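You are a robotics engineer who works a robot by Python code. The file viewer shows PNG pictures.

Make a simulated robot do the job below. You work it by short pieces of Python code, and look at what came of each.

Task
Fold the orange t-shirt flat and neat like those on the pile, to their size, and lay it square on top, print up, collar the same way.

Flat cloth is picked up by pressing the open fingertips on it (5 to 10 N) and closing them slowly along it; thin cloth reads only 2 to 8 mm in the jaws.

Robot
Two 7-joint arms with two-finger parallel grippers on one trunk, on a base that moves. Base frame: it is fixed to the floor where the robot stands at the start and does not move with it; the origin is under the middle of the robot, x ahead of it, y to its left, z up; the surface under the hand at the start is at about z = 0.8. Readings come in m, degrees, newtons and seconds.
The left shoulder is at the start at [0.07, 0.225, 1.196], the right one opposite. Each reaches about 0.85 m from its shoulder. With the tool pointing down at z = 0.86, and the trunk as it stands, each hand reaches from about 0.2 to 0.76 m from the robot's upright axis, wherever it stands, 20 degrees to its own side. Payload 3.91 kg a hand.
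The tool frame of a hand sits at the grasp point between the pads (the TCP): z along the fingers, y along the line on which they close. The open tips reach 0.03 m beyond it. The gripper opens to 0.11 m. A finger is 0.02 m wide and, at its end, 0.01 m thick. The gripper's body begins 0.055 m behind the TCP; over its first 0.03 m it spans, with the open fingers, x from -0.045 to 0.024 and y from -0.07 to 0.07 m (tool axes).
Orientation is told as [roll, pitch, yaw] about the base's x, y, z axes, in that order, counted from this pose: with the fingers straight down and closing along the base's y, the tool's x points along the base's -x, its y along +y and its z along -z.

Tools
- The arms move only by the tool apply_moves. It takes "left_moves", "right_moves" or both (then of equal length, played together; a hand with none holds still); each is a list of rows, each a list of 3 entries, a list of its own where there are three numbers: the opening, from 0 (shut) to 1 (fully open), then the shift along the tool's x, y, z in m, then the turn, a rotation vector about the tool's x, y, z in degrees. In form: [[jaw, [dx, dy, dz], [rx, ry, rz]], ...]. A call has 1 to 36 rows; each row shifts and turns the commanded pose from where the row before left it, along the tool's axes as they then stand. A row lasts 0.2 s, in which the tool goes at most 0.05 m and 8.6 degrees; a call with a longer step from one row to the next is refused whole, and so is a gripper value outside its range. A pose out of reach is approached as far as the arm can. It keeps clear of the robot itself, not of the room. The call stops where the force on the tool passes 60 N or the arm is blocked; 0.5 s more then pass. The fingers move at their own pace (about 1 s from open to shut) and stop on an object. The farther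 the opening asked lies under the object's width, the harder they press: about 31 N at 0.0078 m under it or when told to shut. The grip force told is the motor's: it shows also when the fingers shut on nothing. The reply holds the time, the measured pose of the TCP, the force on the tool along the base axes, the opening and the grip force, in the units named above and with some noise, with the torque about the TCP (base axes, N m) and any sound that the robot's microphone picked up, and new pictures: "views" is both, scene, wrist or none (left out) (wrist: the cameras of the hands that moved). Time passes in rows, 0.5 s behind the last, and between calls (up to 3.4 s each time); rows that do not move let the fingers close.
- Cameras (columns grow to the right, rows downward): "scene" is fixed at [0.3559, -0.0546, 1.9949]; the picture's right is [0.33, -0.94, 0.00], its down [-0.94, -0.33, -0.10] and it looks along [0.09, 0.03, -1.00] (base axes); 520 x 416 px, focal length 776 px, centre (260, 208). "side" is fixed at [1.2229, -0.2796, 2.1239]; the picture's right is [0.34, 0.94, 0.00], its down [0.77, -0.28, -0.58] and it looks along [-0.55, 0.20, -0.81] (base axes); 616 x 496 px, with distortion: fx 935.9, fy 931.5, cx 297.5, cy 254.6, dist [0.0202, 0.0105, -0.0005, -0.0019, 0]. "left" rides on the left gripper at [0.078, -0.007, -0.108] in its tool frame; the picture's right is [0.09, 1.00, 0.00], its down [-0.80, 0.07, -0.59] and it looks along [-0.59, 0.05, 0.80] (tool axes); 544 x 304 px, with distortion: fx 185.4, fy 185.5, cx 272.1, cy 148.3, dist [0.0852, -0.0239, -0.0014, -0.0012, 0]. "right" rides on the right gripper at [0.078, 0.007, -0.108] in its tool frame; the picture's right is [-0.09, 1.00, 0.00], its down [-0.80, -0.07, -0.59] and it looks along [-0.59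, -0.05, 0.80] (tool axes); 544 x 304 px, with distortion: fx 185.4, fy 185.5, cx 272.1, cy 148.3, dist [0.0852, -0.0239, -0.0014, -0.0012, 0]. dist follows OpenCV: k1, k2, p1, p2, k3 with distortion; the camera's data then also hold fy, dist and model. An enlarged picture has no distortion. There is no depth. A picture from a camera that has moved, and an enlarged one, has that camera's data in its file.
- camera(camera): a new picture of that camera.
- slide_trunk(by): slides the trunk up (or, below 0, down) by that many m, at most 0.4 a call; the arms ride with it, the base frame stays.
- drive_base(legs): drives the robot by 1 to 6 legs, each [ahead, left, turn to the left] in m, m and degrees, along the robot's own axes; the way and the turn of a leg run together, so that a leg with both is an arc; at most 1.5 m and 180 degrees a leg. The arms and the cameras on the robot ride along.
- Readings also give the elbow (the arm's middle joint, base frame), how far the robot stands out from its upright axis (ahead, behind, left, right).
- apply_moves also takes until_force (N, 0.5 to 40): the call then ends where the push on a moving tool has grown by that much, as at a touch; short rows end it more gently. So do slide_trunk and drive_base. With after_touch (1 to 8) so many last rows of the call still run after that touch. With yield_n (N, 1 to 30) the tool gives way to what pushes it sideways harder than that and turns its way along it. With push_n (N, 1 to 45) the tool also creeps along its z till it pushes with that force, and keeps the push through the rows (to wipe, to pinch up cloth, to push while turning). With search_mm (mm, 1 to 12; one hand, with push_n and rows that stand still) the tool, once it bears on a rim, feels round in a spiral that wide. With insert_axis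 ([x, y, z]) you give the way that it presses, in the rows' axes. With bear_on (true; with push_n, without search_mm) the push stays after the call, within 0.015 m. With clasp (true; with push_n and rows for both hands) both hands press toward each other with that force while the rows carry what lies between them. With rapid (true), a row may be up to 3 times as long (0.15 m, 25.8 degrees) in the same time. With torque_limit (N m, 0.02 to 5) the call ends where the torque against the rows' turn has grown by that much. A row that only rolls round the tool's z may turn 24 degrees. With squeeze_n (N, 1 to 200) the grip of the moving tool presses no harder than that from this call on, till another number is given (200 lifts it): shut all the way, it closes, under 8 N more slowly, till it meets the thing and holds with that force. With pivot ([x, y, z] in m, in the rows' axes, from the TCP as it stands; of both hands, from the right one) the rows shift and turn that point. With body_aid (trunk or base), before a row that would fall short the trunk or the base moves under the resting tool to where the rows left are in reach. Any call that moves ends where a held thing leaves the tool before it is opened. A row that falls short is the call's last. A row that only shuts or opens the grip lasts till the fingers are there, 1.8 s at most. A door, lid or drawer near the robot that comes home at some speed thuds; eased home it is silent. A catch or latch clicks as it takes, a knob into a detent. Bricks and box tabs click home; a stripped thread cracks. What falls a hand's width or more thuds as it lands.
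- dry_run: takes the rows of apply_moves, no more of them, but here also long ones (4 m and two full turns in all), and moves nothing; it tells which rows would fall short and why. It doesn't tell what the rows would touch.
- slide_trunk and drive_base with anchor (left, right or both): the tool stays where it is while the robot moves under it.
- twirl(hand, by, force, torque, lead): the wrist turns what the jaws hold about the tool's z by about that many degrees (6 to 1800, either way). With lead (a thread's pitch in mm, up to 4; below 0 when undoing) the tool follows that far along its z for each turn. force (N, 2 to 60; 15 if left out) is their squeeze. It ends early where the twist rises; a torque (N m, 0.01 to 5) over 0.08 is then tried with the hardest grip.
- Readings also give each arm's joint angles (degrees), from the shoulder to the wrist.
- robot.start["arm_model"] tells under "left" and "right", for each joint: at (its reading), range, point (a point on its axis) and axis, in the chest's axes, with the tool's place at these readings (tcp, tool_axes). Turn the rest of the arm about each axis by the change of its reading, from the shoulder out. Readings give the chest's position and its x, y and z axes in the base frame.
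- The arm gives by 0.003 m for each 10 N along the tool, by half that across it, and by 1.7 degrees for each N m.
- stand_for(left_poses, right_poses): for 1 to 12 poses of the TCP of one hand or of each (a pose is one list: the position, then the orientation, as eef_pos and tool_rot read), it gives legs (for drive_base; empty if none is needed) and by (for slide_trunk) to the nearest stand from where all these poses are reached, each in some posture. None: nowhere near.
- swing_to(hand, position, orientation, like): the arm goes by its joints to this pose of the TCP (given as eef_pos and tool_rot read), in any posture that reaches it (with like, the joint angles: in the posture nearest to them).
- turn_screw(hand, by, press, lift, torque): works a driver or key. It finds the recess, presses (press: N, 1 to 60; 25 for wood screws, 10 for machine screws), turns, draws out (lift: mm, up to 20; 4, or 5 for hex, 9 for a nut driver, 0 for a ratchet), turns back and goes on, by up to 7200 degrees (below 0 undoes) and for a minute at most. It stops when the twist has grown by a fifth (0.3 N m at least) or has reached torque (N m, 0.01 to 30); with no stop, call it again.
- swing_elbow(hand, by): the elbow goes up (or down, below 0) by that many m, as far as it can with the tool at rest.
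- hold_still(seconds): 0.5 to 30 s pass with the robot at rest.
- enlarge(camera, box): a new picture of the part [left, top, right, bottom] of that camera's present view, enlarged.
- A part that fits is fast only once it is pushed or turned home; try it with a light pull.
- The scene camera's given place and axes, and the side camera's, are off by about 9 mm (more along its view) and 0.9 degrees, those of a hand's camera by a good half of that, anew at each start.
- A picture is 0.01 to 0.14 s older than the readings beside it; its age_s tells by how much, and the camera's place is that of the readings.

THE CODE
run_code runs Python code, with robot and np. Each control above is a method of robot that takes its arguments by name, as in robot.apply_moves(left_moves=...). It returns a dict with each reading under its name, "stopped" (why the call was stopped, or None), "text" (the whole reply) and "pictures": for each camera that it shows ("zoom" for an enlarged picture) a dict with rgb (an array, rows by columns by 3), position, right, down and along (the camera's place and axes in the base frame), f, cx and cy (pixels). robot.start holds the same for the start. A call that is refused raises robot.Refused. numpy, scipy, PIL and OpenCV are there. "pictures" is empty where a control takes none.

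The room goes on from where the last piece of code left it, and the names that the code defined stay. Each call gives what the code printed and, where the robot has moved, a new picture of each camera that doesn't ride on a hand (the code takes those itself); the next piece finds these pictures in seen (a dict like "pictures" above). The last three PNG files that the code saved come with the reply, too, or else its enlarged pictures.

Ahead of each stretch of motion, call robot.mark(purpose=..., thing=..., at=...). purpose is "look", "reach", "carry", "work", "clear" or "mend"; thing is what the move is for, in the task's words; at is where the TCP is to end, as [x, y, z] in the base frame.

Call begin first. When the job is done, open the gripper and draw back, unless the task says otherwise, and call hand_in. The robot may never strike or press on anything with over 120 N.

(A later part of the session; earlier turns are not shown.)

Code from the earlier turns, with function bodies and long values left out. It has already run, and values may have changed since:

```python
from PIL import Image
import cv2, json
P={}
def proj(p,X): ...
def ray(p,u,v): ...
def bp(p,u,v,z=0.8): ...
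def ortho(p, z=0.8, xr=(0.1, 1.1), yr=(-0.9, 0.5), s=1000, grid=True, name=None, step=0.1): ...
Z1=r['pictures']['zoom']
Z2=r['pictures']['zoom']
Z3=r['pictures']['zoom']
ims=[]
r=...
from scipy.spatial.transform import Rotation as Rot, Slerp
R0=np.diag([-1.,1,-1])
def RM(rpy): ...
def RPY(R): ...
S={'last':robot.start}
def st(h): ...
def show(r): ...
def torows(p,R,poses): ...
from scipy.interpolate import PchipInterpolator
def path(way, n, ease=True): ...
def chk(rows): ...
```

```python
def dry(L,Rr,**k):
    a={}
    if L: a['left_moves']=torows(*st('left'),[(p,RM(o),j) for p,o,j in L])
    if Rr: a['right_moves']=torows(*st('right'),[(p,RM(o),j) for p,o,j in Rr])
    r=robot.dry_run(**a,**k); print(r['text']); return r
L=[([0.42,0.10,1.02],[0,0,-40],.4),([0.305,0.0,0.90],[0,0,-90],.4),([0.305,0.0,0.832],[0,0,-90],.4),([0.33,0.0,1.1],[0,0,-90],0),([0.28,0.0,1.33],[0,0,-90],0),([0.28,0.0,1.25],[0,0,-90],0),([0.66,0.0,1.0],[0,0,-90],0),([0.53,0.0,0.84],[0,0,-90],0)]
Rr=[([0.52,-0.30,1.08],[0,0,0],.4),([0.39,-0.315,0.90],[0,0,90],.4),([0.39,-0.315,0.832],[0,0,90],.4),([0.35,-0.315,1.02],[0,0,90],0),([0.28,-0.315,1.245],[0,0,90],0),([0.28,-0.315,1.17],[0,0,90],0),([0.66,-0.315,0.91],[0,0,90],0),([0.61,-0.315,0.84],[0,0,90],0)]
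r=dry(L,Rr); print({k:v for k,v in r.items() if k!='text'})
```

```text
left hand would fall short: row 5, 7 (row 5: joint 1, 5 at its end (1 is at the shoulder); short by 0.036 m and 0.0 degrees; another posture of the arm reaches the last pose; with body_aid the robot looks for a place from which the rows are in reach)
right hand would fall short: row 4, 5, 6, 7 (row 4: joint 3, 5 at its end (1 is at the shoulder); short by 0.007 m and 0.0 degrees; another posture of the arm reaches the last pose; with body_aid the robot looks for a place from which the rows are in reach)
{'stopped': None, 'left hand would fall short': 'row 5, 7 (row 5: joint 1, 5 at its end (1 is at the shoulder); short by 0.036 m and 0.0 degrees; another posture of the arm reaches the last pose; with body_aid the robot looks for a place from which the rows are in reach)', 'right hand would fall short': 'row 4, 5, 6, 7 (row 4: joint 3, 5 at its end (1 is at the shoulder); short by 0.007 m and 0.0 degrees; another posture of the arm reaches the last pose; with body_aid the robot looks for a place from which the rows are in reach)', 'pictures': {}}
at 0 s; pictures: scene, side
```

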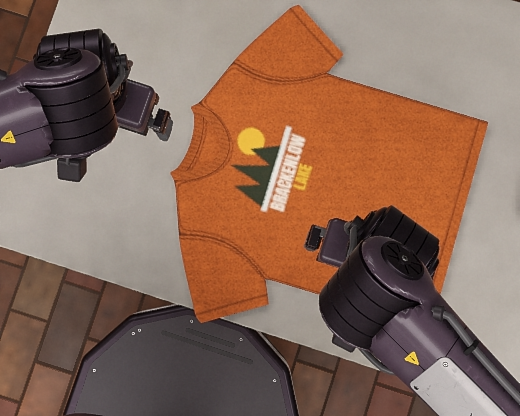

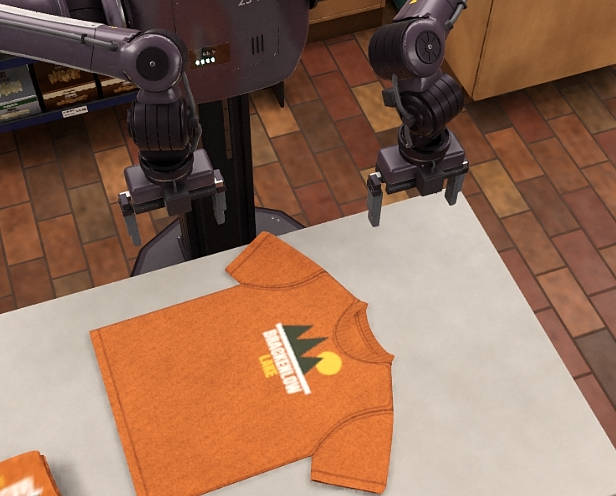

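```python
from scipy.optimize import least_squares
AM=robot.start['arm_model']
def fk(h,q,full=False):
    m=AM[h]; R=np.eye(3); t=np.zeros(3); pts=[]
    for i in range(7):
        a=np.array(m['axis'][i]); a=a/np.linalg.norm(a); p=np.array(m['point'][i])
        pts.append(R@p+t)
        Ri=Rot.from_rotvec(a*np.radians(q[i]-m['at'][i])).as_matrix()
        t=R@(p-Ri@p)+t; R=R@Ri
    P_=R@np.array(m['tcp'])+t; A=R@np.array(m['tool_axes']).T
    return (P_,A,np.array(pts)) if full else (P_,A)
def ik(h,p,R,q0,chest=(0.0046,0,1.1955),margin=3):
    m=AM[h]; lo=np.array(m['range'])[:,0]+margin; hi=np.array(m['range'])[:,1]-margin
    pc=np.array(p)-np.array(chest); q0=np.clip(q0,lo+.01,hi-.01)
    def f(q):
        P_,A=fk(h,q); return np.r_[(P_-pc)*1000,Rot.from_matrix(A@R.T).as_rotvec(degrees=True)*3,(q-q0)*0.02]
    s=least_squares(f,q0,bounds=(lo,hi),max_nfev=60); e=f(s.x)
    return s.x,np.linalg.norm(e[:3]),np.linalg.norm(e[3:6])/3
# map of reach by dry_run: straight from present pose to target
import re
def ok(h,way):
    rows=torows(*st(h),[(p,RM(o),0.4) for p,o in way])
    r=robot.dry_run(**{h+'_moves':rows}); return r['text']
print(ok('right',[([0.5,-0.3,1.0],[0,0,45])]))
for h,y,yaw in(('left',0.0,-90),('right',-0.315,90)):
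    print(h)
    for z in np.arange(1.3,0.55,-0.1):
        s=''
        for x in np.arange(0.28,0.75,0.06):
            t=ok(h,[([0.45,y,0.95],[0,0,yaw]),([x,y,z],[0,0,yaw])])
            s+=' X' if 'fall short' in t and 'row' in t and 'no row' not in t else ' .'
        print('%.2f'%z,s)
```

```text
every row is in reach
left
1.30  X . . . X X X X
1.20  . . . . . X X X
1.10  . . . . . . X X
1.00  . . . . . . . X
0.90  . . . . . . . X
0.80  . . . . . . X X
0.70  . . . . . . X X
0.60  . . . . X X X X
right
1.30  X X X X X X X X
1.20  X X X X X X X X
1.10  X X . . . . X X
1.00  X X . . . . . X
0.90  X . . . . . . X
0.80  . . . . . . . X
0.70  . . . . . . X X
0.60  . . . . . X X X
at 0 s; pictures: scene, side
```

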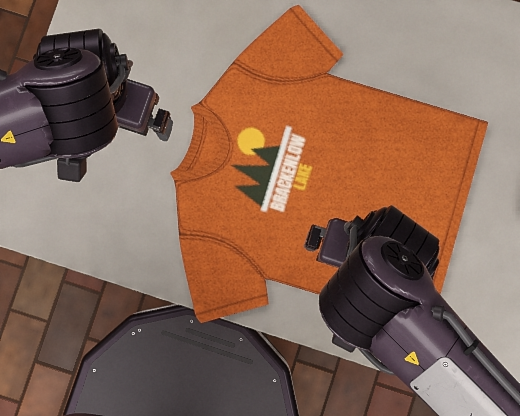

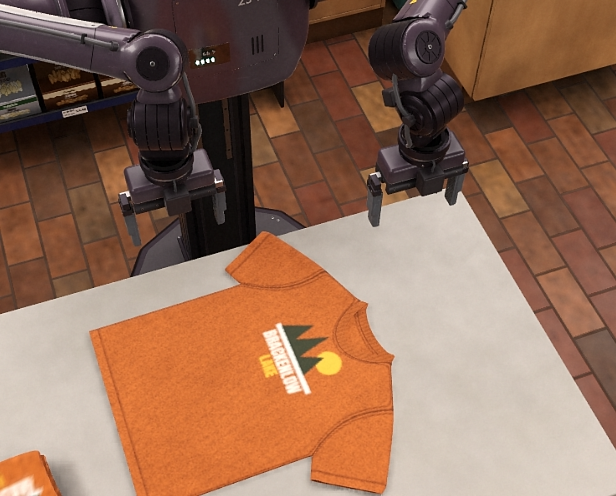

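```python
def OM(o): # lean about base x, lean about base y (negative: fingers forward), yaw
    return (Rot.from_euler('x',o[0],degrees=True)*Rot.from_euler('y',o[1],degrees=True)*Rot.from_euler('z',o[2],degrees=True)).as_matrix()@R0
def path(way,n,ease=True):
    A=np.array([list(w[0])+list(w[1])+[w[2]] for w in way],float)
    d=np.maximum(np.linalg.norm(np.diff(A[:,:3],axis=0),axis=1),np.linalg.norm(np.diff(A[:,3:6],axis=0),axis=1)*0.05/8.6)+1e-6
    s=np.r_[0,np.cumsum(d)]/d.sum()
    f=PchipInterpolator(s,A)
    t=np.arange(1,n+1)/n
    if ease:
        v=np.minimum(1,np.minimum(np.arange(n)+1,n-np.arange(n))/2.5); t=np.cumsum(v)/v.sum()
    B=f(np.clip(t,0,1))
    return [(b[:3],OM(b[3:6]),b[6]) for b in B]
def dry(L,Rr,**k):
    a={}
    if L: a['left_moves']=torows(*st('left'),[(w[0],OM(w[1]),0.4) for w in L])
    if Rr: a['right_moves']=torows(*st('right'),[(w[0],OM(w[1]),0.4) for w in Rr])
    r=robot.dry_run(**a,**k); return r['text']
for ty in(-20,-35):
  for h,y,yaw in(('left',0.15,-90),('right',-0.165,90)):
    print(h,ty)
    for z in np.arange(1.4,0.75,-0.1):
        s=''
        for x in np.arange(0.28,0.79,0.06):
            w=[([0.42,y,0.95],[0,0,yaw]),([x,y,z],[0,ty,yaw])]
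            t=dry(w if h=='left' else None,w if h=='right' else None)
            s+=' .' if 'every row' in t else ' X'
        print('%.2f'%z,s)
```

```text
left -20
1.40  X X X X X X X X X
1.30  X X X . . . . X X
1.20  . . . . . . . . X
1.10  X . . . . . . . X
1.00  X X . . . . . . .
0.90  X . . . . . . . .
0.80  . . . . . . . . X
right -20
1.40  X X X X X X X X X
1.30  X X X . . . . X X
1.20  . . . . . . . . X
1.10  X X . . . . . . X
1.00  X X . . . . . . .
0.90  X . . . . . . . .
0.80  . . . . . . . . X
left -35
1.40  X X X X . . . X X
1.30  X X . . . . . . X
1.20  X . . . . . . . .
1.10  X X . . . . . . .
1.00  X X . . . . . . .
0.90  X X . . . . . . .
0.80  X . . . . . . . .
right -35
1.40  X X X X . . . X X
1.30  X X X . . . . . X
1.20  X . . . . . . . .
1.10  X X . . . . . . .
1.00  X X . . . . . . .
0.90  X X . . . . . . .
0.80  . . . . . . . . .
at 0 s; pictures: scene, side
```

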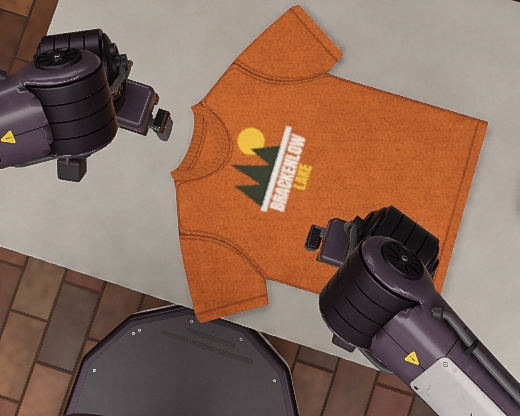

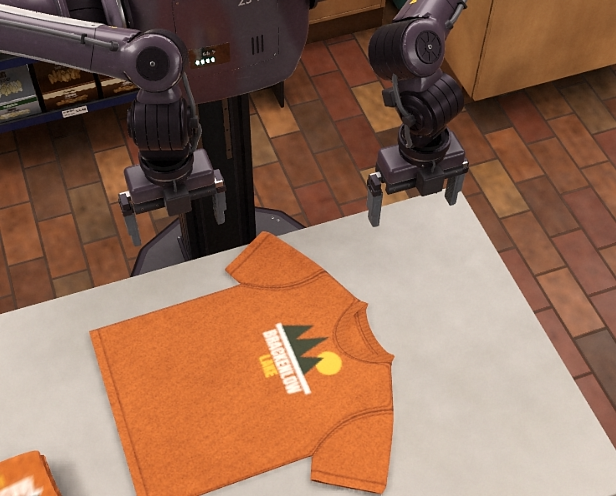

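```python
CUR={'left':([0.4842,0.1662,1.089],[0,0,0],1.0),'right':([0.4127,-0.1641,1.0977],[0,0,0],1.0)}
def go(L,Rr,n,ease=True,test=False,extra=0,**k):
    a={}
    for h,w in(('left',L),('right',Rr)):
        if w:
            p,R=st(h)
            ps=path([(list(p),CUR[h][1],CUR[h][2])]+list(w),n,ease); ps+=[ps[-1]]*extra
            a[h+'_moves']=torows(p,R,ps)
    print({h:np.round(chk(v),3) for h,v in a.items()})
    t=robot.dry_run(**a)['text']; print(t)
    if test or 'every row' not in t: return None
    r=robot.apply_moves(**a,**k); show(r)
    for h,w in(('left',L),('right',Rr)):
        if w: CUR[h]=w[-1]
    return r
robot.mark(purpose='look',thing='pile of folded shirts',at=[0.57,-0.36,1.07])
r=go([([0.41,0.10,1.02],[0,0,-40],0.36)],[([0.57,-0.36,1.07],[0,0,5],0.36)],10,views='wrist')
V1={c:r['pictures'][c] for c in r['pictures']}
Image.fromarray(V1['right']['rgb']).resize((1632,912),Image.LANCZOS).save('right.png')
```

```text
{'left_moves': array([0.014, 4.762]), 'right_moves': array([0.03 , 0.595])}
every row is in reach
t 3.2 stopped None
left [0.4096, 0.0994, 1.0205] [0.0, -0.2, -40.0] F [1.2, 0.7, -0.2] w 0.039 g 0.1 q [135.7, 26.9, -123.8, 118.9, -61.3, 29.7, 137.6]
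right [0.569, -0.3601, 1.0707] [0.2, -0.1, 5.0] F [0.6, -0.5, 0.0] w 0.0398 g 0.1 q [134.6, 33.0, -147.6, 73.1, -73.1, 42.8, 112.8]
at 3 s; pictures: scene, side, right.png
```

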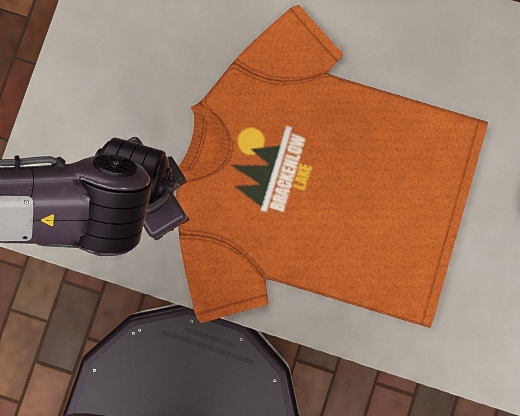

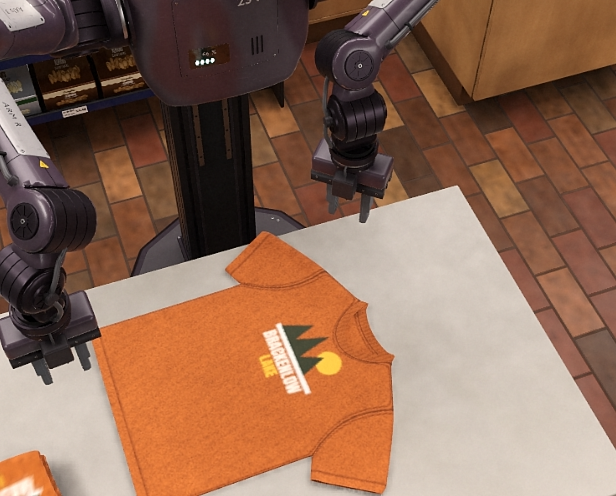

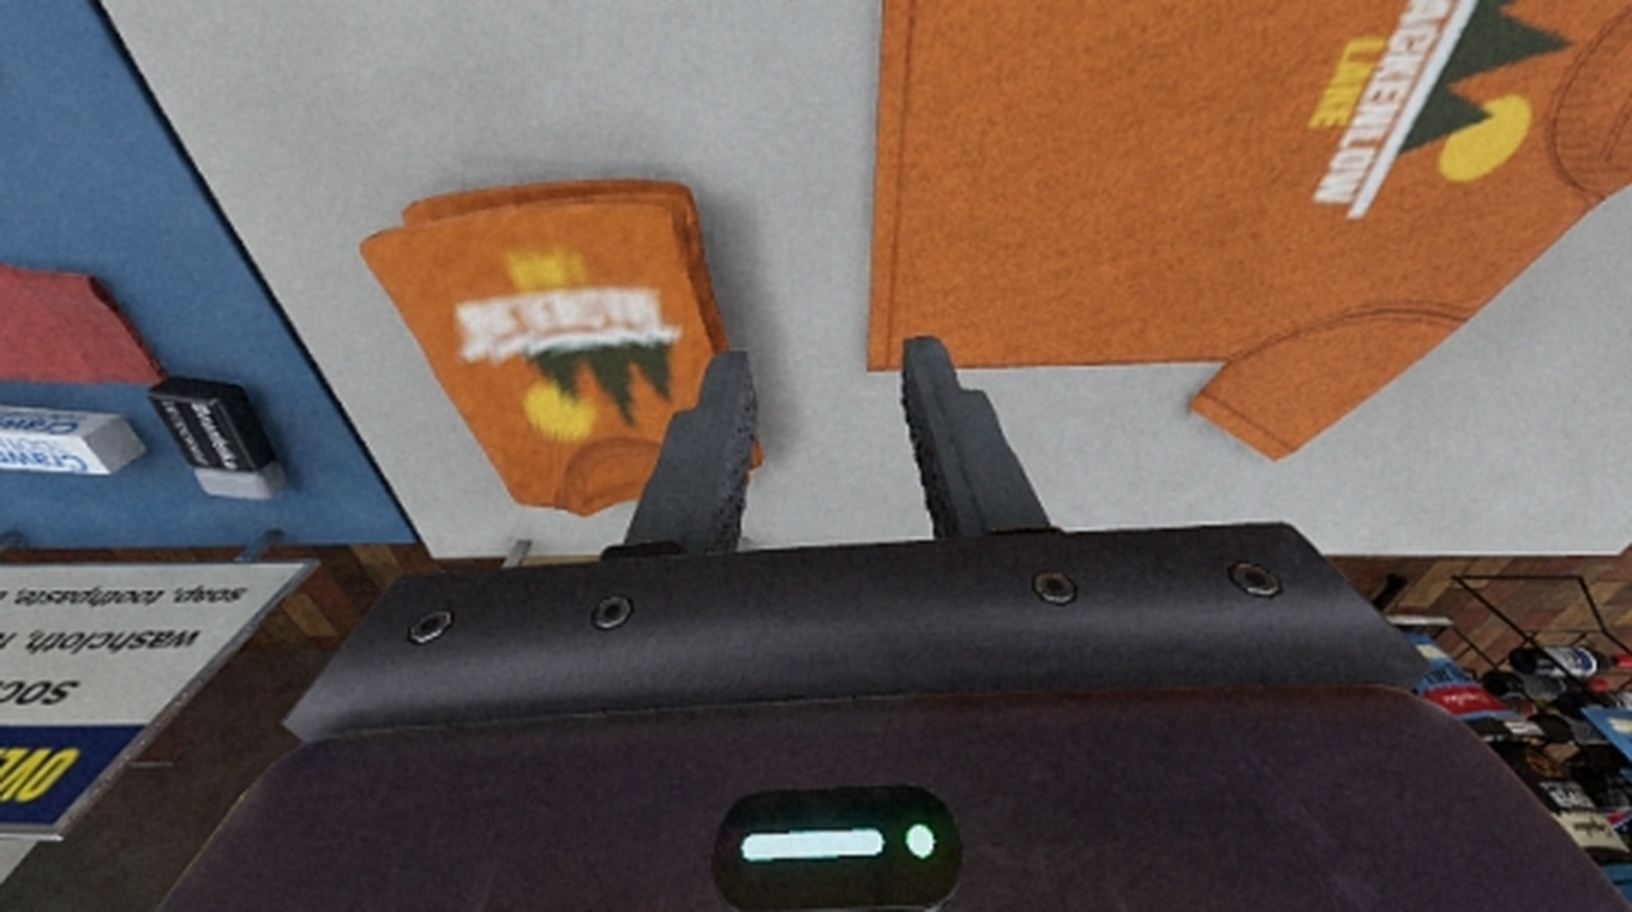

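```python
Z4=robot.enlarge(camera='right',box=[105,45,275,185])['pictures']['zoom']
Z5=robot.enlarge(camera='right',box=[110,50,250,120])['pictures']['zoom']
Z6=robot.enlarge(camera='right',box=[140,110,270,180])['pictures']['zoom']
V1['scene']=seen['scene']; V1['side']=seen['side']
Image.fromarray(np.vstack([cv2.resize(z['rgb'],None,fx=2,fy=2,interpolation=cv2.INTER_CUBIC) for z in (Z5,Z6)])).save('z0.png')
ims=[]
for zz in(0.85,):
    for p in (Z4,Z1,Z2,Z3):
        ims.append(ortho(p,z=zz,xr=(0.5,0.85),yr=(-0.7,-0.38),s=2000,step=0.05))
Image.fromarray(np.vstack([np.hstack(ims[:2]),np.hstack(ims[2:])])).save('o1.png')
```

```text
at 3 s; pictures: z0.png, o1.png
```

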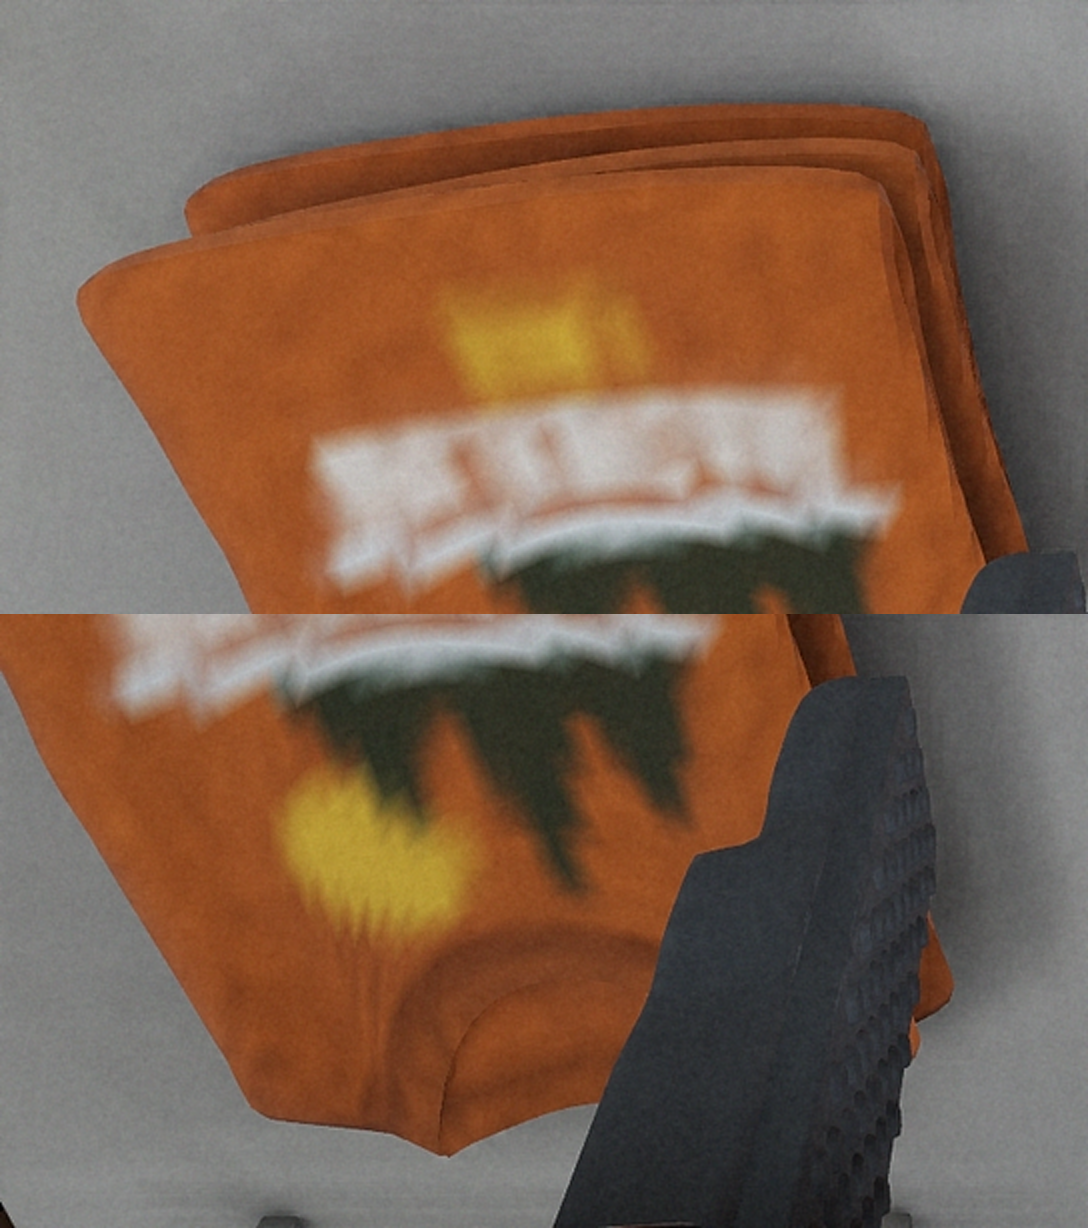

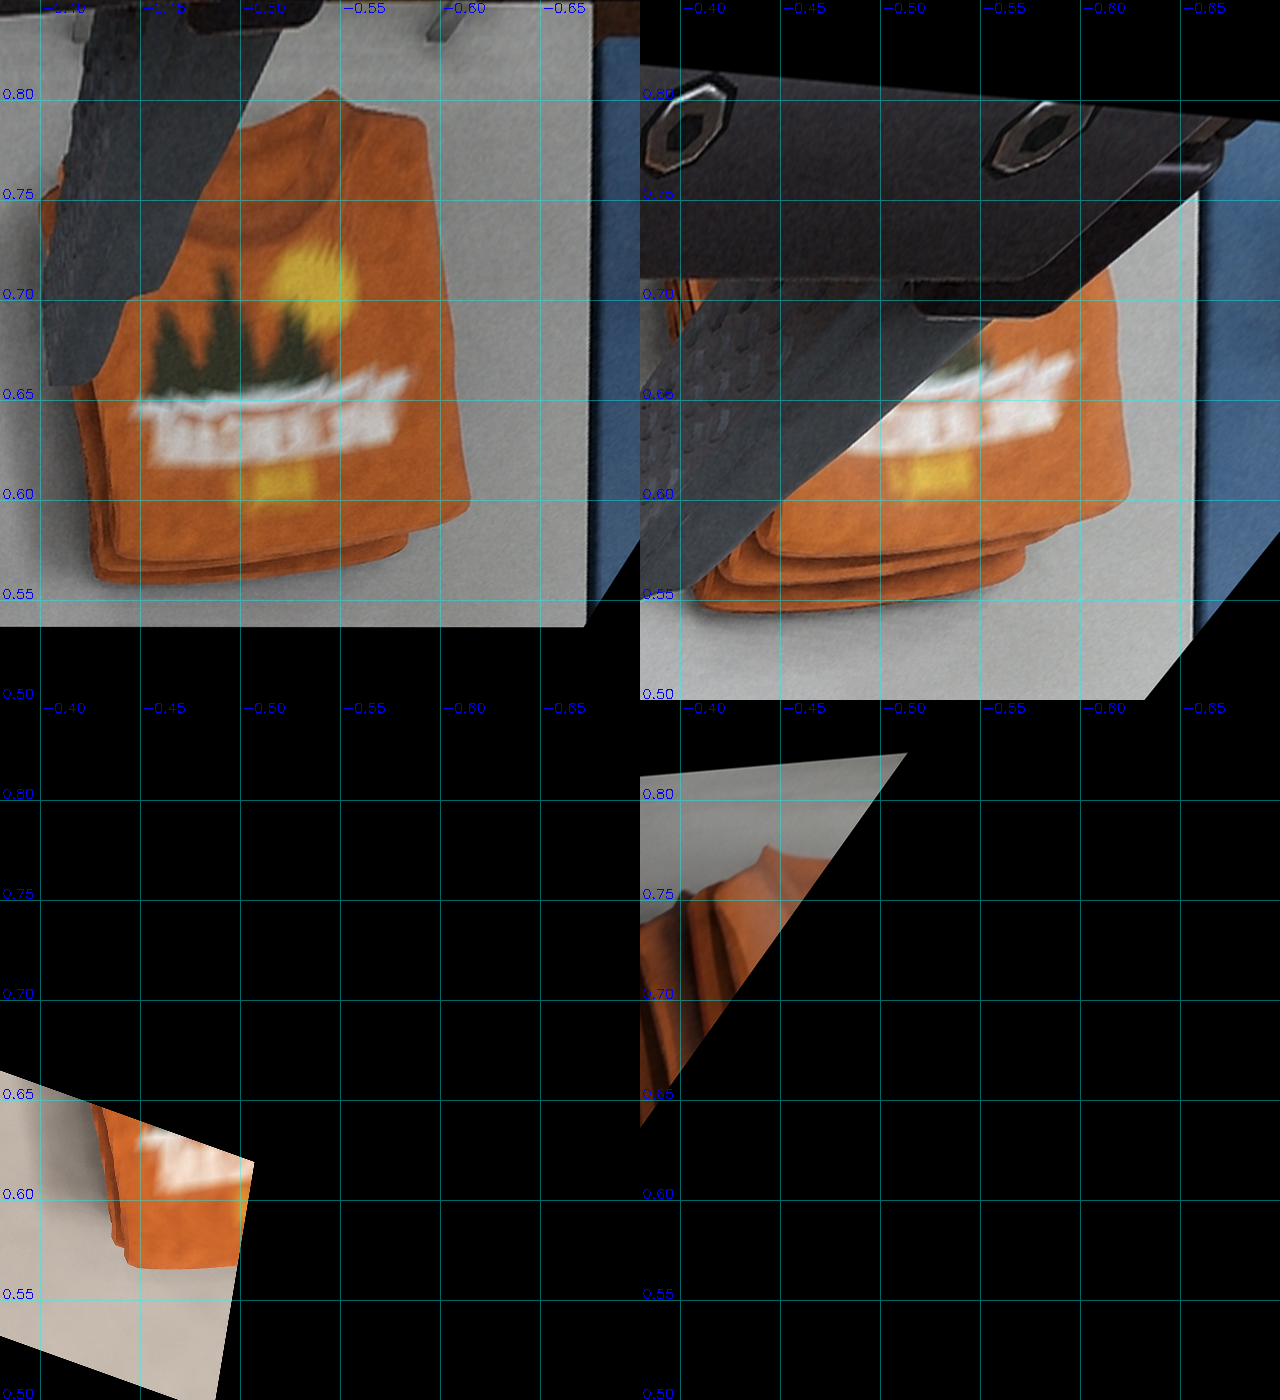

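```python
def both(x,z,ty,yl=0.20,dy=0.39,tx=0): return ([x,yl,z],[-tx,ty,-90]),([x,yl-dy,z],[tx,ty,90])
for tx in(0,10):
 for x0 in(0.27,0.29,0.31):
  for ty0 in(-5,-15):
    seq=[both(0.437,0.90,0,0.075),both(0.437,0.832,0,0.075),both(0.42,1.0,-5,0.11,tx=tx/2),both(0.35,1.15,ty0,0.17,tx=tx),both(x0,1.19,ty0,tx=tx),both(0.36,1.13,ty0,tx=tx),both(0.5,1.02,-5,tx=tx/2),both(0.66,0.84,0),both(0.68,0.84,0)]
    print(tx,x0,ty0,dry([s[0] for s in seq],[s[1] for s in seq]).replace('; another posture of the arm reaches the last pose; with body_aid the robot looks for a place from which the rows are in reach','').replace('\n',' | '))
```

```text
0 0.27 -5 left hand would fall short: row 5, 6, 9 (row 5: joint 1, 5 at its end (1 is at the shoulder); short by 0.033 m and 0.0 degrees) | right hand would fall short: row 5, 9 (row 5: joint 1, 5 at its end (1 is at the shoulder); short by 0.048 m and 0.0 degrees)
0 0.27 -15 left hand would fall short: row 5, 6, 9 (row 5: joint 1, 5 at its end (1 is at the shoulder); short by 0.035 m and 0.0 degrees) | right hand would fall short: row 5, 9 (row 5: joint 1, 5 at its end (1 is at the shoulder); short by 0.058 m and 0.0 degrees)
0 0.29 -5 left hand would fall short: row 5, 9 (row 5: joint 1, 5 at its end (1 is at the shoulder); short by 0.022 m and 0.0 degrees) | right hand would fall short: row 5, 9 (row 5: joint 1, 5 at its end (1 is at the shoulder); short by 0.03 m and 0.0 degrees)
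0 0.29 -15 left hand would fall short: row 5, 9 (row 5: joint 1, 5 at its end (1 is at the shoulder); short by 0.024 m and 0.0 degrees) | right hand would fall short: row 5, 9 (row 5: joint 1, 5 at its end (1 is at the shoulder); short by 0.037 m and 0.0 degrees)
0 0.31 -5 left hand would fall short: row 5, 9 (row 5: joint 1, 5 at its end (1 is at the shoulder); short by 0.012 m and 0.0 degrees) | right hand would fall short: row 5, 9 (row 5: joint 1, 5 at its end (1 is at the shoulder); short by 0.007 m and 0.0 degrees)
0 0.31 -15 left hand would fall short: row 5, 9 (row 5: joint 1, 5 at its end (1 is at the shoulder); short by 0.014 m and 0.0 degrees) | right hand would fall short: row 5, 9 (row 5: joint 1, 5 at its end (1 is at the shoulder); short by 0.011 m and 0.0 degrees)
10 0.27 -5 left hand would fall short: row 5, 9 (row 5: joint 1, 5 at its end (1 is at the shoulder); short by 0.024 m and 0.0 degrees) | right hand would fall short: row 5, 9 (row 5: joint 1, 5 at its end (1 is at the shoulder); short by 0.034 m and 0.0 degrees)
10 0.27 -15 left hand would fall short: row 5, 9 (row 5: joint 1, 4, 5 at its end (1 is at the shoulder); short by 0.025 m and 0.0 degrees) | right hand would fall short: row 5, 9 (row 5: joint 1, 4, 5 at its end (1 is at the shoulder); short by 0.043 m and 0.0 degrees)
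10 0.29 -5 left hand would fall short: row 5, 9 (row 5: joint 1, 5 at its end (1 is at the shoulder); short by 0.014 m and 0.0 degrees) | right hand would fall short: row 9 (row 9: joint 3 at its end (1 is at the shoulder); short by 0.007 m and 0.0 degrees)
10 0.29 -15 left hand would fall short: row 5, 9 (row 5: joint 1, 5 at its end (1 is at the shoulder); short by 0.016 m and 0.0 degrees) | right hand would fall short: row 9 (row 9: joint 3 at its end (1 is at the shoulder); short by 0.007 m and 0.0 degrees)
10 0.31 -5 left hand would fall short: row 5, 9 (row 5: joint 1, 5 at its end (1 is at the shoulder); short by 0.005 m and 0.0 degrees) | right hand would fall short: row 9 (row 9: joint 3 at its end (1 is at the shoulder); short by 0.007 m and 0.0 degrees)
10 0.31 -15 left hand would fall short: row 5, 9 (row 5: joint 1, 5 at its end (1 is at the shoulder); short by 0.006 m and 0.0 degrees) | right hand would fall short: row 9 (row 9: joint 3 at its end (1 is at the shoulder); short by 0.006 m and 0.0 degrees)
at 3 s; pictures: scene, side
```

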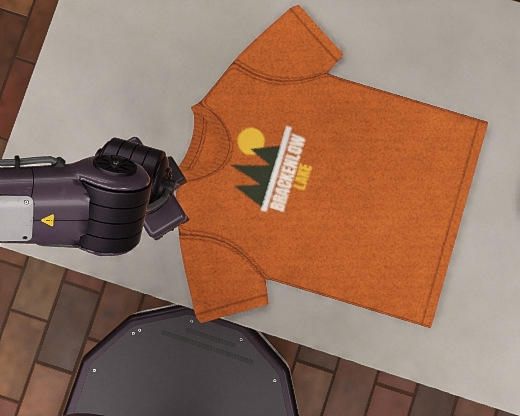

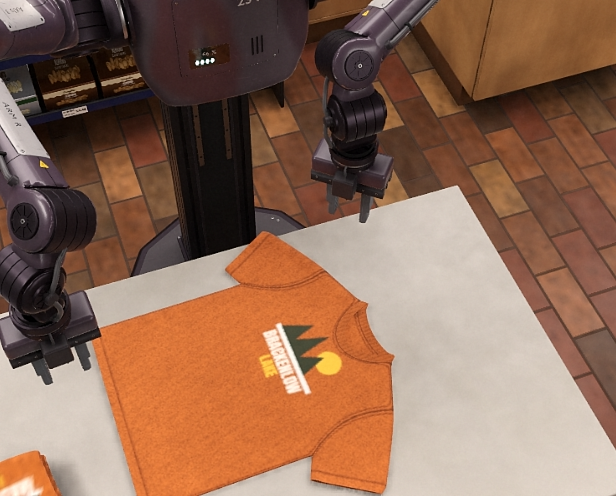

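```python
robot.mark(purpose='reach',thing='orange t-shirt, near fold line at shoulder and hem',at=[0.435,0.075,0.89])
r=go([([0.43,0.078,0.95],[0,0,-80],0.33),([0.435,0.075,0.89],[0,0,-90],0.33)],[([0.47,-0.325,0.97],[0,0,70],0.33),([0.443,-0.315,0.89],[0,0,90],0.33)],14,views='wrist')
V2={c:r['pictures'][c] for c in r['pictures']}
Image.fromarray(np.vstack([cv2.resize(V2[c]['rgb'],None,fx=2.5,fy=2.5,interpolation=cv2.INTER_CUBIC) for c in('left','right')])).save('w.png')
```

```text
{'left_moves': array([0.022, 4.13 ]), 'right_moves': array([0.029, 6.855])}
every row is in reach
t 6.5 stopped None
left [0.4345, 0.0753, 0.8896] [-0.1, 0.1, -90.2] F [-0.5, 0.0, 0.2] w 0.0361 g 0.0 q [115.2, 18.1, -128.1, 108.0, -55.1, 14.1, 85.9]
right [0.4426, -0.3155, 0.8898] [0.2, 0.0, 90.0] F [1.7, -1.3, 1.3] w 0.0369 g 0.0 q [116.0, 59.5, -131.0, 108.5, -68.8, 6.5, 45.5]
at 7 s; pictures: scene, side, w.png
```

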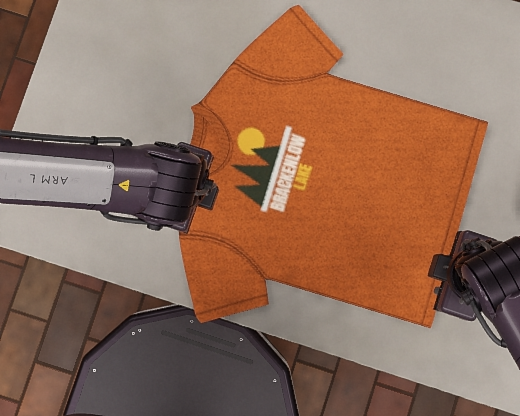

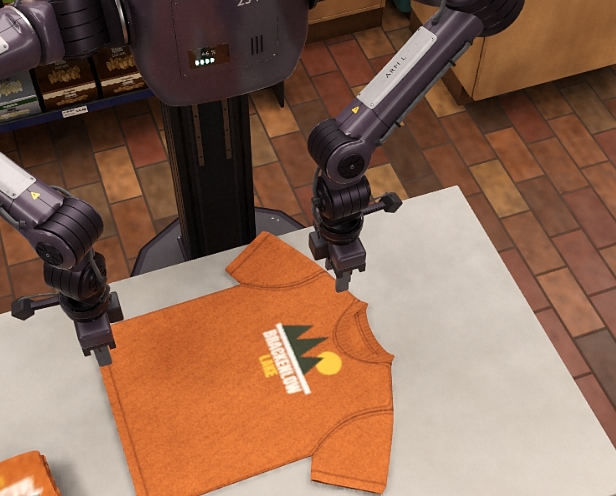

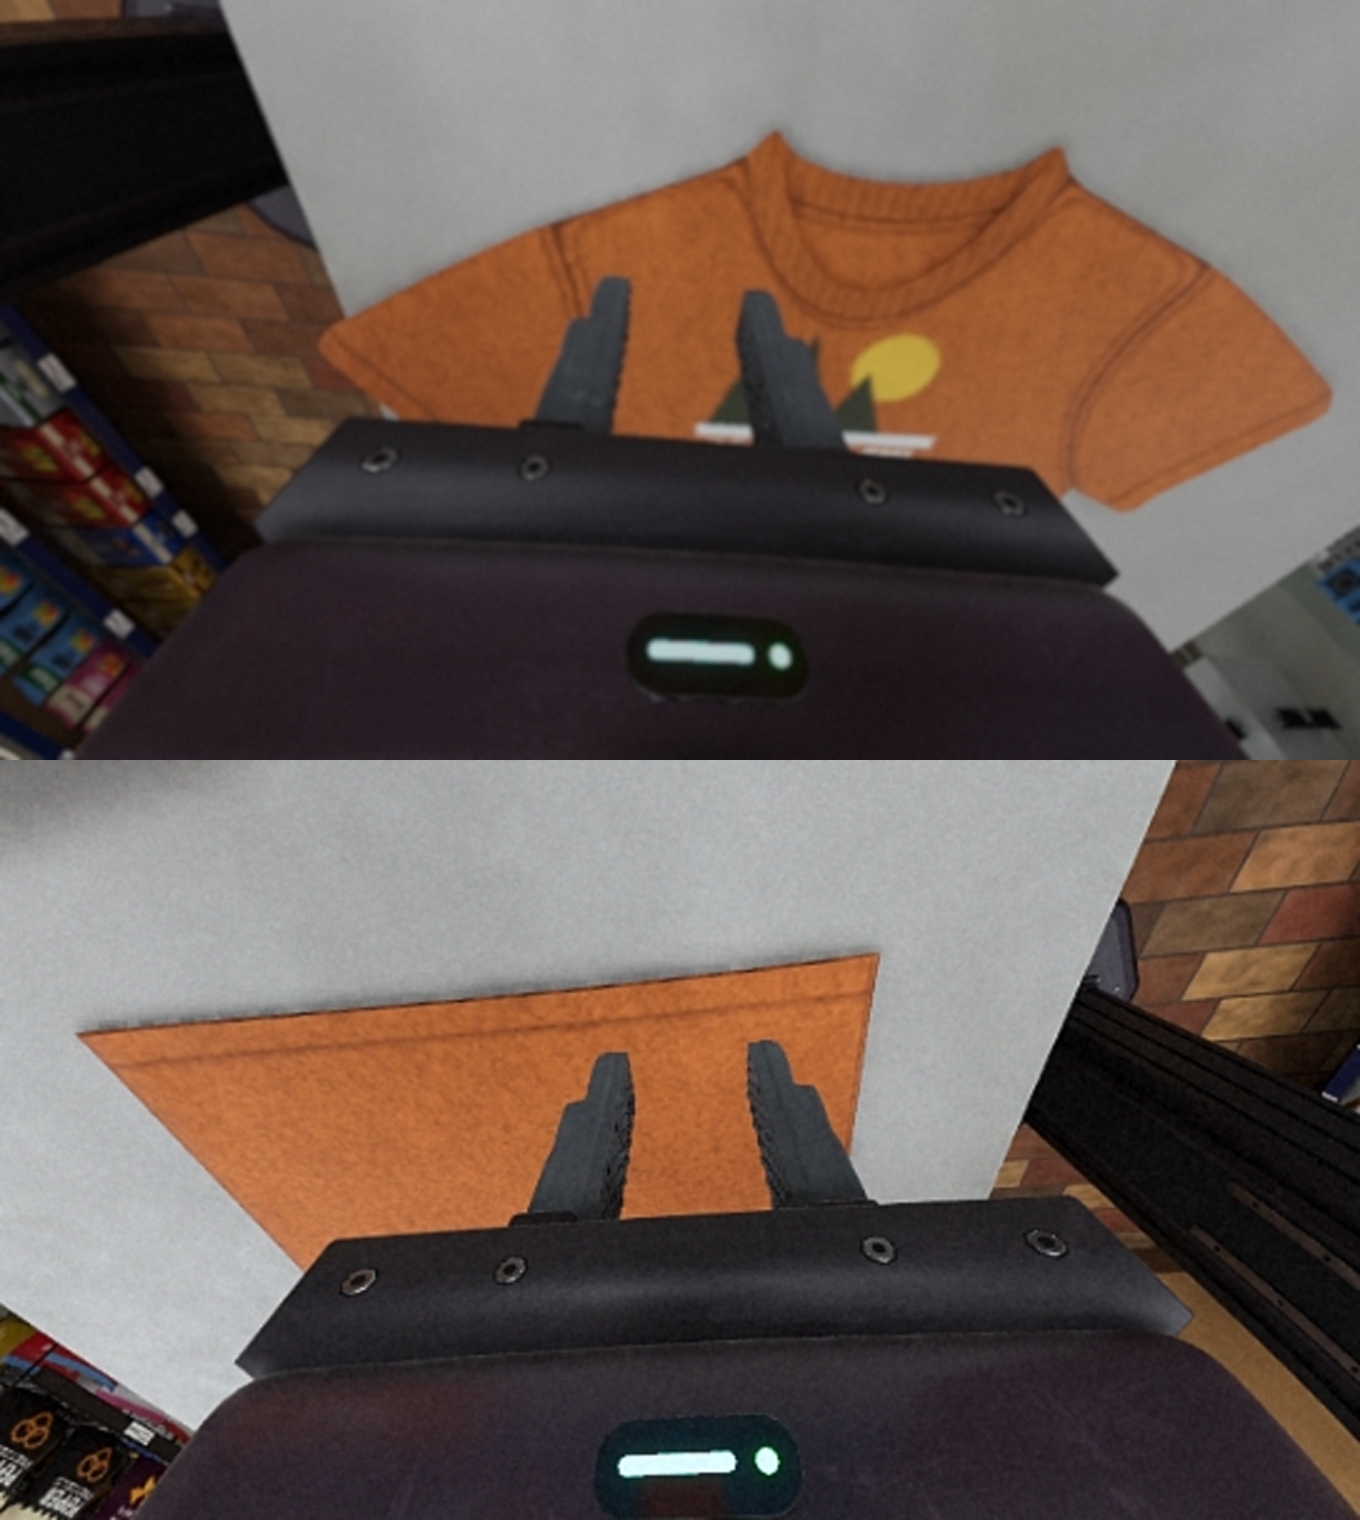

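```python
views=[('scene',V1['scene']),('side',P['side']),('left',P['left']),('left',V1['left']),('left',V2['left']),('right',P['right']),('right',V1['right']),('right',V2['right'])]
fp={'hemF':(710,181),'hemN':(729,650),'armF':(343,196),'armN':(367,665),'colF':(86,367),'colN':(93,517),'sun':(235,393),'barF':(302,336),'barN':(311,528),'lake':(366,430),'tree':(222,457),'tree2':(245,497),'tipF':(232,70),'slF':(361,145),'slN':(387,713),'shF':(141,236),'shN':(158,637)}
fp={k:(0.84-v[1]/1400,0.2-v[0]/1400) for k,v in fp.items()}
def patch(p,x,y,h,z=0.803):
    im=ortho(p,z=z,xr=(x-h+1e-6,x+h),yr=(y-h+1e-6,y+h),s=2000,grid=False).astype(np.float32)
    s_=im.sum(2,keepdims=True)+1
    return cv2.GaussianBlur(np.dstack([im/s_*3,np.log(s_+30)*0.5]).astype(np.float32),(0,0),2)
obs=[]
for vi,(c,p) in enumerate(views):
    out=[]
    for k,(x,y) in fp.items():
        T=patch(views[0][1],x,y,0.016); I=patch(p,x,y,0.046)
        res=cv2.matchTemplate(I,T,cv2.TM_CCOEFF_NORMED); _,mx,_,ml=cv2.minMaxLoc(res)
        dx=-(ml[1]-60)/2000; dy=-(ml[0]-60)/2000
        if mx>0.9 and max(abs(dx),abs(dy))<0.028:
            obs.append((vi,k,proj(p,[x+dx,y+dy,0.803]))); out.append('%s(%.0f,%.0f)'%(k,dx*1000,dy*1000))
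    print(c,out)
keys=list(fp)
def corr(p,d):
    q=dict(p); A=np.stack([p['right'],p['down'],p['along']],1)
    u,_,vt=np.linalg.svd(A); A=u@vt
    q['position']=p['position']+A@d[:3]; B=A@Rot.from_rotvec(d[3:]).as_matrix()
    q['right'],q['down'],q['along']=B.T; return q
cams=['scene','side','left','right']
def resid(v,zt=None):
    D={c:v[6*i:6*i+6] for i,c in enumerate(cams)}; z=v[24]; X=v[25:].reshape(-1,3)
    pv=[corr(p,D[c]) for c,p in views]; e=[]
    for vi,k,uv in obs:
        e+=list((proj(pv[vi],X[keys.index(k)])-uv)/0.5)
    for c in cams:
        s_=1 if c in('scene','side') else 0.55
        e+=list(D[c][:3]/(0.007*s_))+list(D[c][3:]/np.radians(0.6*s_))
    e+=list((X[:,2]-z)/0.0015)+[(z-0.803)/0.01 if zt is None else (z-zt)/0.001]
    e+=list(((X[:,:2]-np.array([fp[k] for k in keys]))/0.1).ravel())
    return np.array(e)
v0=np.r_[np.zeros(24),0.803,np.array([list(fp[k])+[0.803] for k in keys]).ravel()]
sol=least_squares(resid,v0,loss='soft_l1',x_scale=0.01); v=sol.x
CAL={c:v[6*i:6*i+6] for i,c in enumerate(cams)}
for c in cams: print(c,np.round(CAL[c][:3]*1000,1),np.round(np.degrees(CAL[c][3:]),2))
print('z',v[24],'rms',np.sqrt(np.mean(resid(v)[:2*len(obs)]**2))*0.5)
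for k,X in zip(keys,v[25:].reshape(-1,3)): print(k,np.round(X,4))
def C(c,p): return corr(p,CAL[c])
a=ortho(C('scene',V1['scene']),z=v[24],xr=(0.24,0.84),yr=(-0.4,0.2),s=1400,step=0.05)
b=ortho(C('side',P['side']),z=v[24],xr=(0.24,0.84),yr=(-0.4,0.2),s=1400,step=0.05)
Image.fromarray(np.hstack([a,b])).save('o1.png')
```

```text
scene ['hemF(0,0)', 'hemN(0,0)', 'armF(0,0)', 'armN(0,0)', 'colF(0,0)', 'colN(0,0)', 'sun(0,0)', 'barF(0,0)', 'barN(0,0)', 'lake(0,0)', 'tree(0,0)', 'tree2(0,0)', 'tipF(0,0)', 'slF(0,0)', 'slN(0,0)', 'shF(0,0)', 'shN(0,0)']
side ['hemN(-14,-12)', 'armF(-8,-22)', 'armN(-8,-13)', 'colF(-4,-20)', 'sun(-7,-19)', 'barF(-8,-20)', 'barN(-8,-16)', 'lake(-10,-18)', 'tree(-6,-18)', 'tree2(-7,-17)', 'slF(-8,-23)', 'slN(-10,-12)', 'shF(-6,-22)', 'shN(-5,-16)']
left ['hemF(-24,-16)', 'colF(-10,-14)', 'sun(-12,-12)', 'barF(-12,-12)', 'barN(-12,-8)', 'lake(-14,-11)', 'tree(-11,-11)', 'tree2(-11,-10)', 'shF(-11,-17)']
left ['hemN(-19,-4)', 'armN(-12,-2)', 'colF(-10,-14)', 'sun(-10,-14)', 'barF(-11,-13)', 'tree(-10,-13)', 'tree2(20,-0)', 'slN(-12,-3)', 'shN(-28,-16)']
left ['colF(-8,-14)', 'sun(-10,-12)', 'barF(-12,-10)', 'slF(-11,-16)', 'shF(-9,-16)', 'shN(-24,-15)']
right ['hemF(-11,-18)', 'hemN(-14,-8)', 'armF(-6,-14)', 'armN(-8,-6)', 'colF(-4,-12)', 'barF(-4,-12)', 'barN(-6,-8)', 'lake(-6,-11)', 'tree(-4,-10)', 'tree2(-6,-10)', 'slF(-2,-16)', 'shN(-4,-7)']
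right ['hemF(-12,-14)', 'armF(-7,-13)', 'sun(-5,-9)', 'barF(-6,-10)', 'lake(-8,-9)', 'tree(-5,-8)', 'tree2(24,5)', 'slF(-6,-12)', 'shF(-4,-14)']
right ['hemF(-12,-17)', 'hemN(-16,-10)']
scene [-1.9  3.3  0.8] [-0.41  0.44  0.96]
side [ 6.  -0.8  0.6] [ 0.08 -0.09 -0.55]
left [ 0.2  1.9 -0.2] [ 0.04  0.19 -0.58]
right [-3.8  1.7  2.9] [ 0.51  0.47 -0.24]
z 0.8030457859756781 rms 2.4883913278223906
hemF [ 0.6954 -0.3225  0.8045]
hemN [ 0.3619 -0.3303  0.8022]
armF [ 0.69   -0.0597  0.8023]
armN [ 0.3556 -0.0704  0.8012]
colF [0.5708 0.1251 0.8023]
colN [0.4642 0.1222 0.803 ]
sun [0.5508 0.0198 0.8038]
barF [ 0.5909 -0.0282  0.8033]
barN [ 0.4539 -0.0325  0.8029]
lake [ 0.5229 -0.0732  0.8037]
tree [0.5053 0.0295 0.8042]
tree2 [0.4779 0.0135 0.802 ]
tipF [0.7807 0.0176 0.803 ]
slF [ 0.727  -0.0729  0.8033]
slN [ 0.3207 -0.0844  0.8023]
shF [0.6632 0.0839 0.8031]
shN [0.3667 0.0727 0.8051]
at 7 s; pictures: o1.png
```

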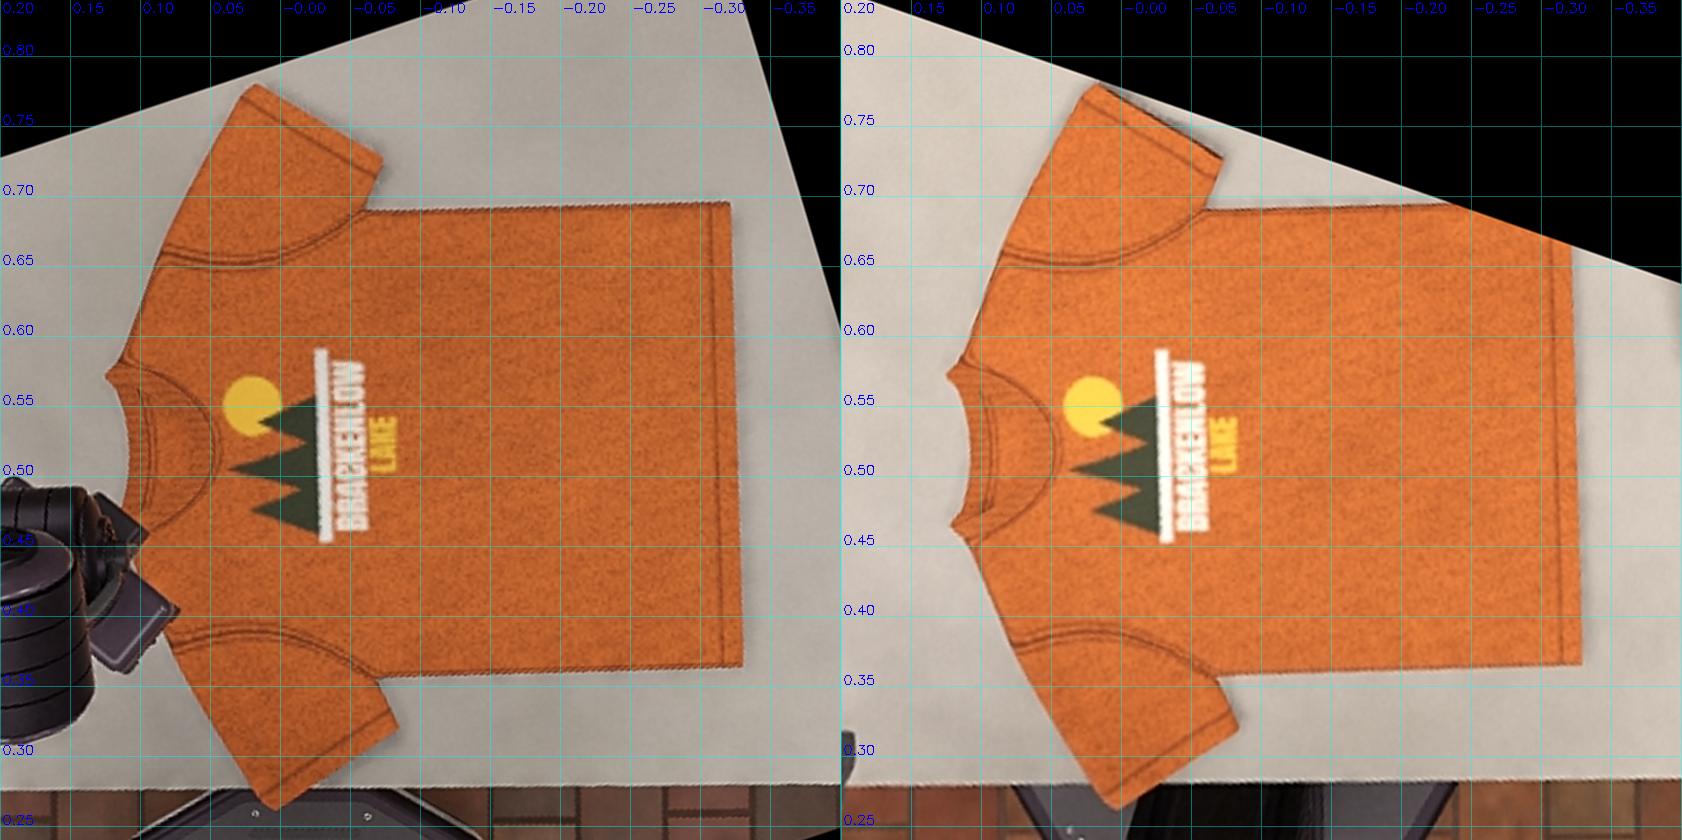

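```python
obs=[o for o in obs if o[1] not in('tree2','shN')]
sol=least_squares(lambda v:resid(v,0.803),v0,loss='soft_l1',x_scale=0.01); v=sol.x
CAL={c:v[6*i:6*i+6] for i,c in enumerate(cams)}
for c in cams: print(c,np.round(CAL[c][:3]*1000,1),np.round(np.degrees(CAL[c][3:]),2))
print('z',v[24],'rms',np.sqrt(np.mean(resid(v)[:2*len(obs)]**2))*0.5)
FX={k:X for k,X in zip(keys,v[25:].reshape(-1,3))}
for k in FX: print(k,np.round(FX[k],4))
def tri(rs):
    A=np.zeros((3,3));b=np.zeros(3)
    for p,uv in rs:
        d=ray(p,*uv); M=np.eye(3)-np.outer(d,d); A+=M; b+=M@p['position']
    X=np.linalg.solve(A,b); return X,[np.linalg.norm((np.eye(3)-np.outer(ray(p,*uv),ray(p,*uv)))@(X-p['position'])) for p,uv in rs]
def o2px(p,px,py,z=0.85): return proj(p,[0.85-py/2000,-0.38-px/2000,z])
for name,l in {'barL':[('right',Z4,133,411),('side',Z2,138,448)],'txtL':[('right',Z4,152,465),('side',Z2,160,492)],'barR':[('right',Z4,407,378),('right',Z1,433,362)],'cornerR':[('right',Z4,470,505),('right',Z1,490,492)],'lake':[('right',Z4,275,486),('right',Z1,292,473)],'cornerL':[('right',Z4,117,553),('right',Z1,130,548),('side',Z2,130,562)]}.items():
    X,e=tri([(C(c,p),o2px(p,a,b)) for c,p,a,b in l]); print(name,np.round(X,4),np.round(e,4))
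ims=[ortho(C(c,p),z=0.86,xr=(0.5,0.85),yr=(-0.7,-0.38),s=2000,step=0.05) for c,p in(('right',Z4),('right',Z1),('side',Z2),('left',Z3))]
Image.fromarray(np.vstack([np.hstack(ims[:2]),np.hstack(ims[2:])])).save('o1.png')
```

```text
scene [-0.6  3.1 -0.2] [-0.39  0.42  1.14]
side [ 6.7 -1.8 -1.1] [-0.   -0.11 -0.31]
left [-1.   3.8 -1.2] [ 0.16  0.31 -0.63]
right [-2.7  0.2  2.6] [ 0.24  0.21 -0.19]
z 0.8028996476441451 rms 0.24766999812681859
hemF [ 0.6959 -0.3237  0.8045]
hemN [ 0.362  -0.3307  0.8025]
armF [ 0.6911 -0.0612  0.8023]
armN [ 0.3563 -0.071   0.8013]
colF [0.5723 0.1244 0.8013]
colN [0.4657 0.1217 0.8029]
sun [0.5519 0.0185 0.8033]
barF [ 0.592  -0.0294  0.803 ]
barN [ 0.4547 -0.0334  0.8029]
lake [ 0.5239 -0.0743  0.8035]
tree [0.5066 0.0285 0.8033]
tree2 [0.485  0.025  0.8029]
tipF [0.7821 0.016  0.8029]
slF [ 0.7282 -0.0744  0.8036]
slN [ 0.3212 -0.085   0.8026]
shF [0.665  0.083  0.8029]
shN [0.385  0.0871 0.8029]
barL [ 0.6362 -0.4425  0.8668] [0.0006 0.0006]
txtL [ 0.6126 -0.4535  0.8624] [0. 0.]
barR [ 0.6522 -0.5721  0.8666] [0.0002 0.0002]
cornerR [ 0.5943 -0.6054  0.8622] [0. 0.]
lake [ 0.6038 -0.5128  0.8607] [0.0005 0.0005]
cornerL [ 0.5729 -0.4399  0.8535] [0.0007 0.0008 0.0004]
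at 7 s; pictures: o1.png
```

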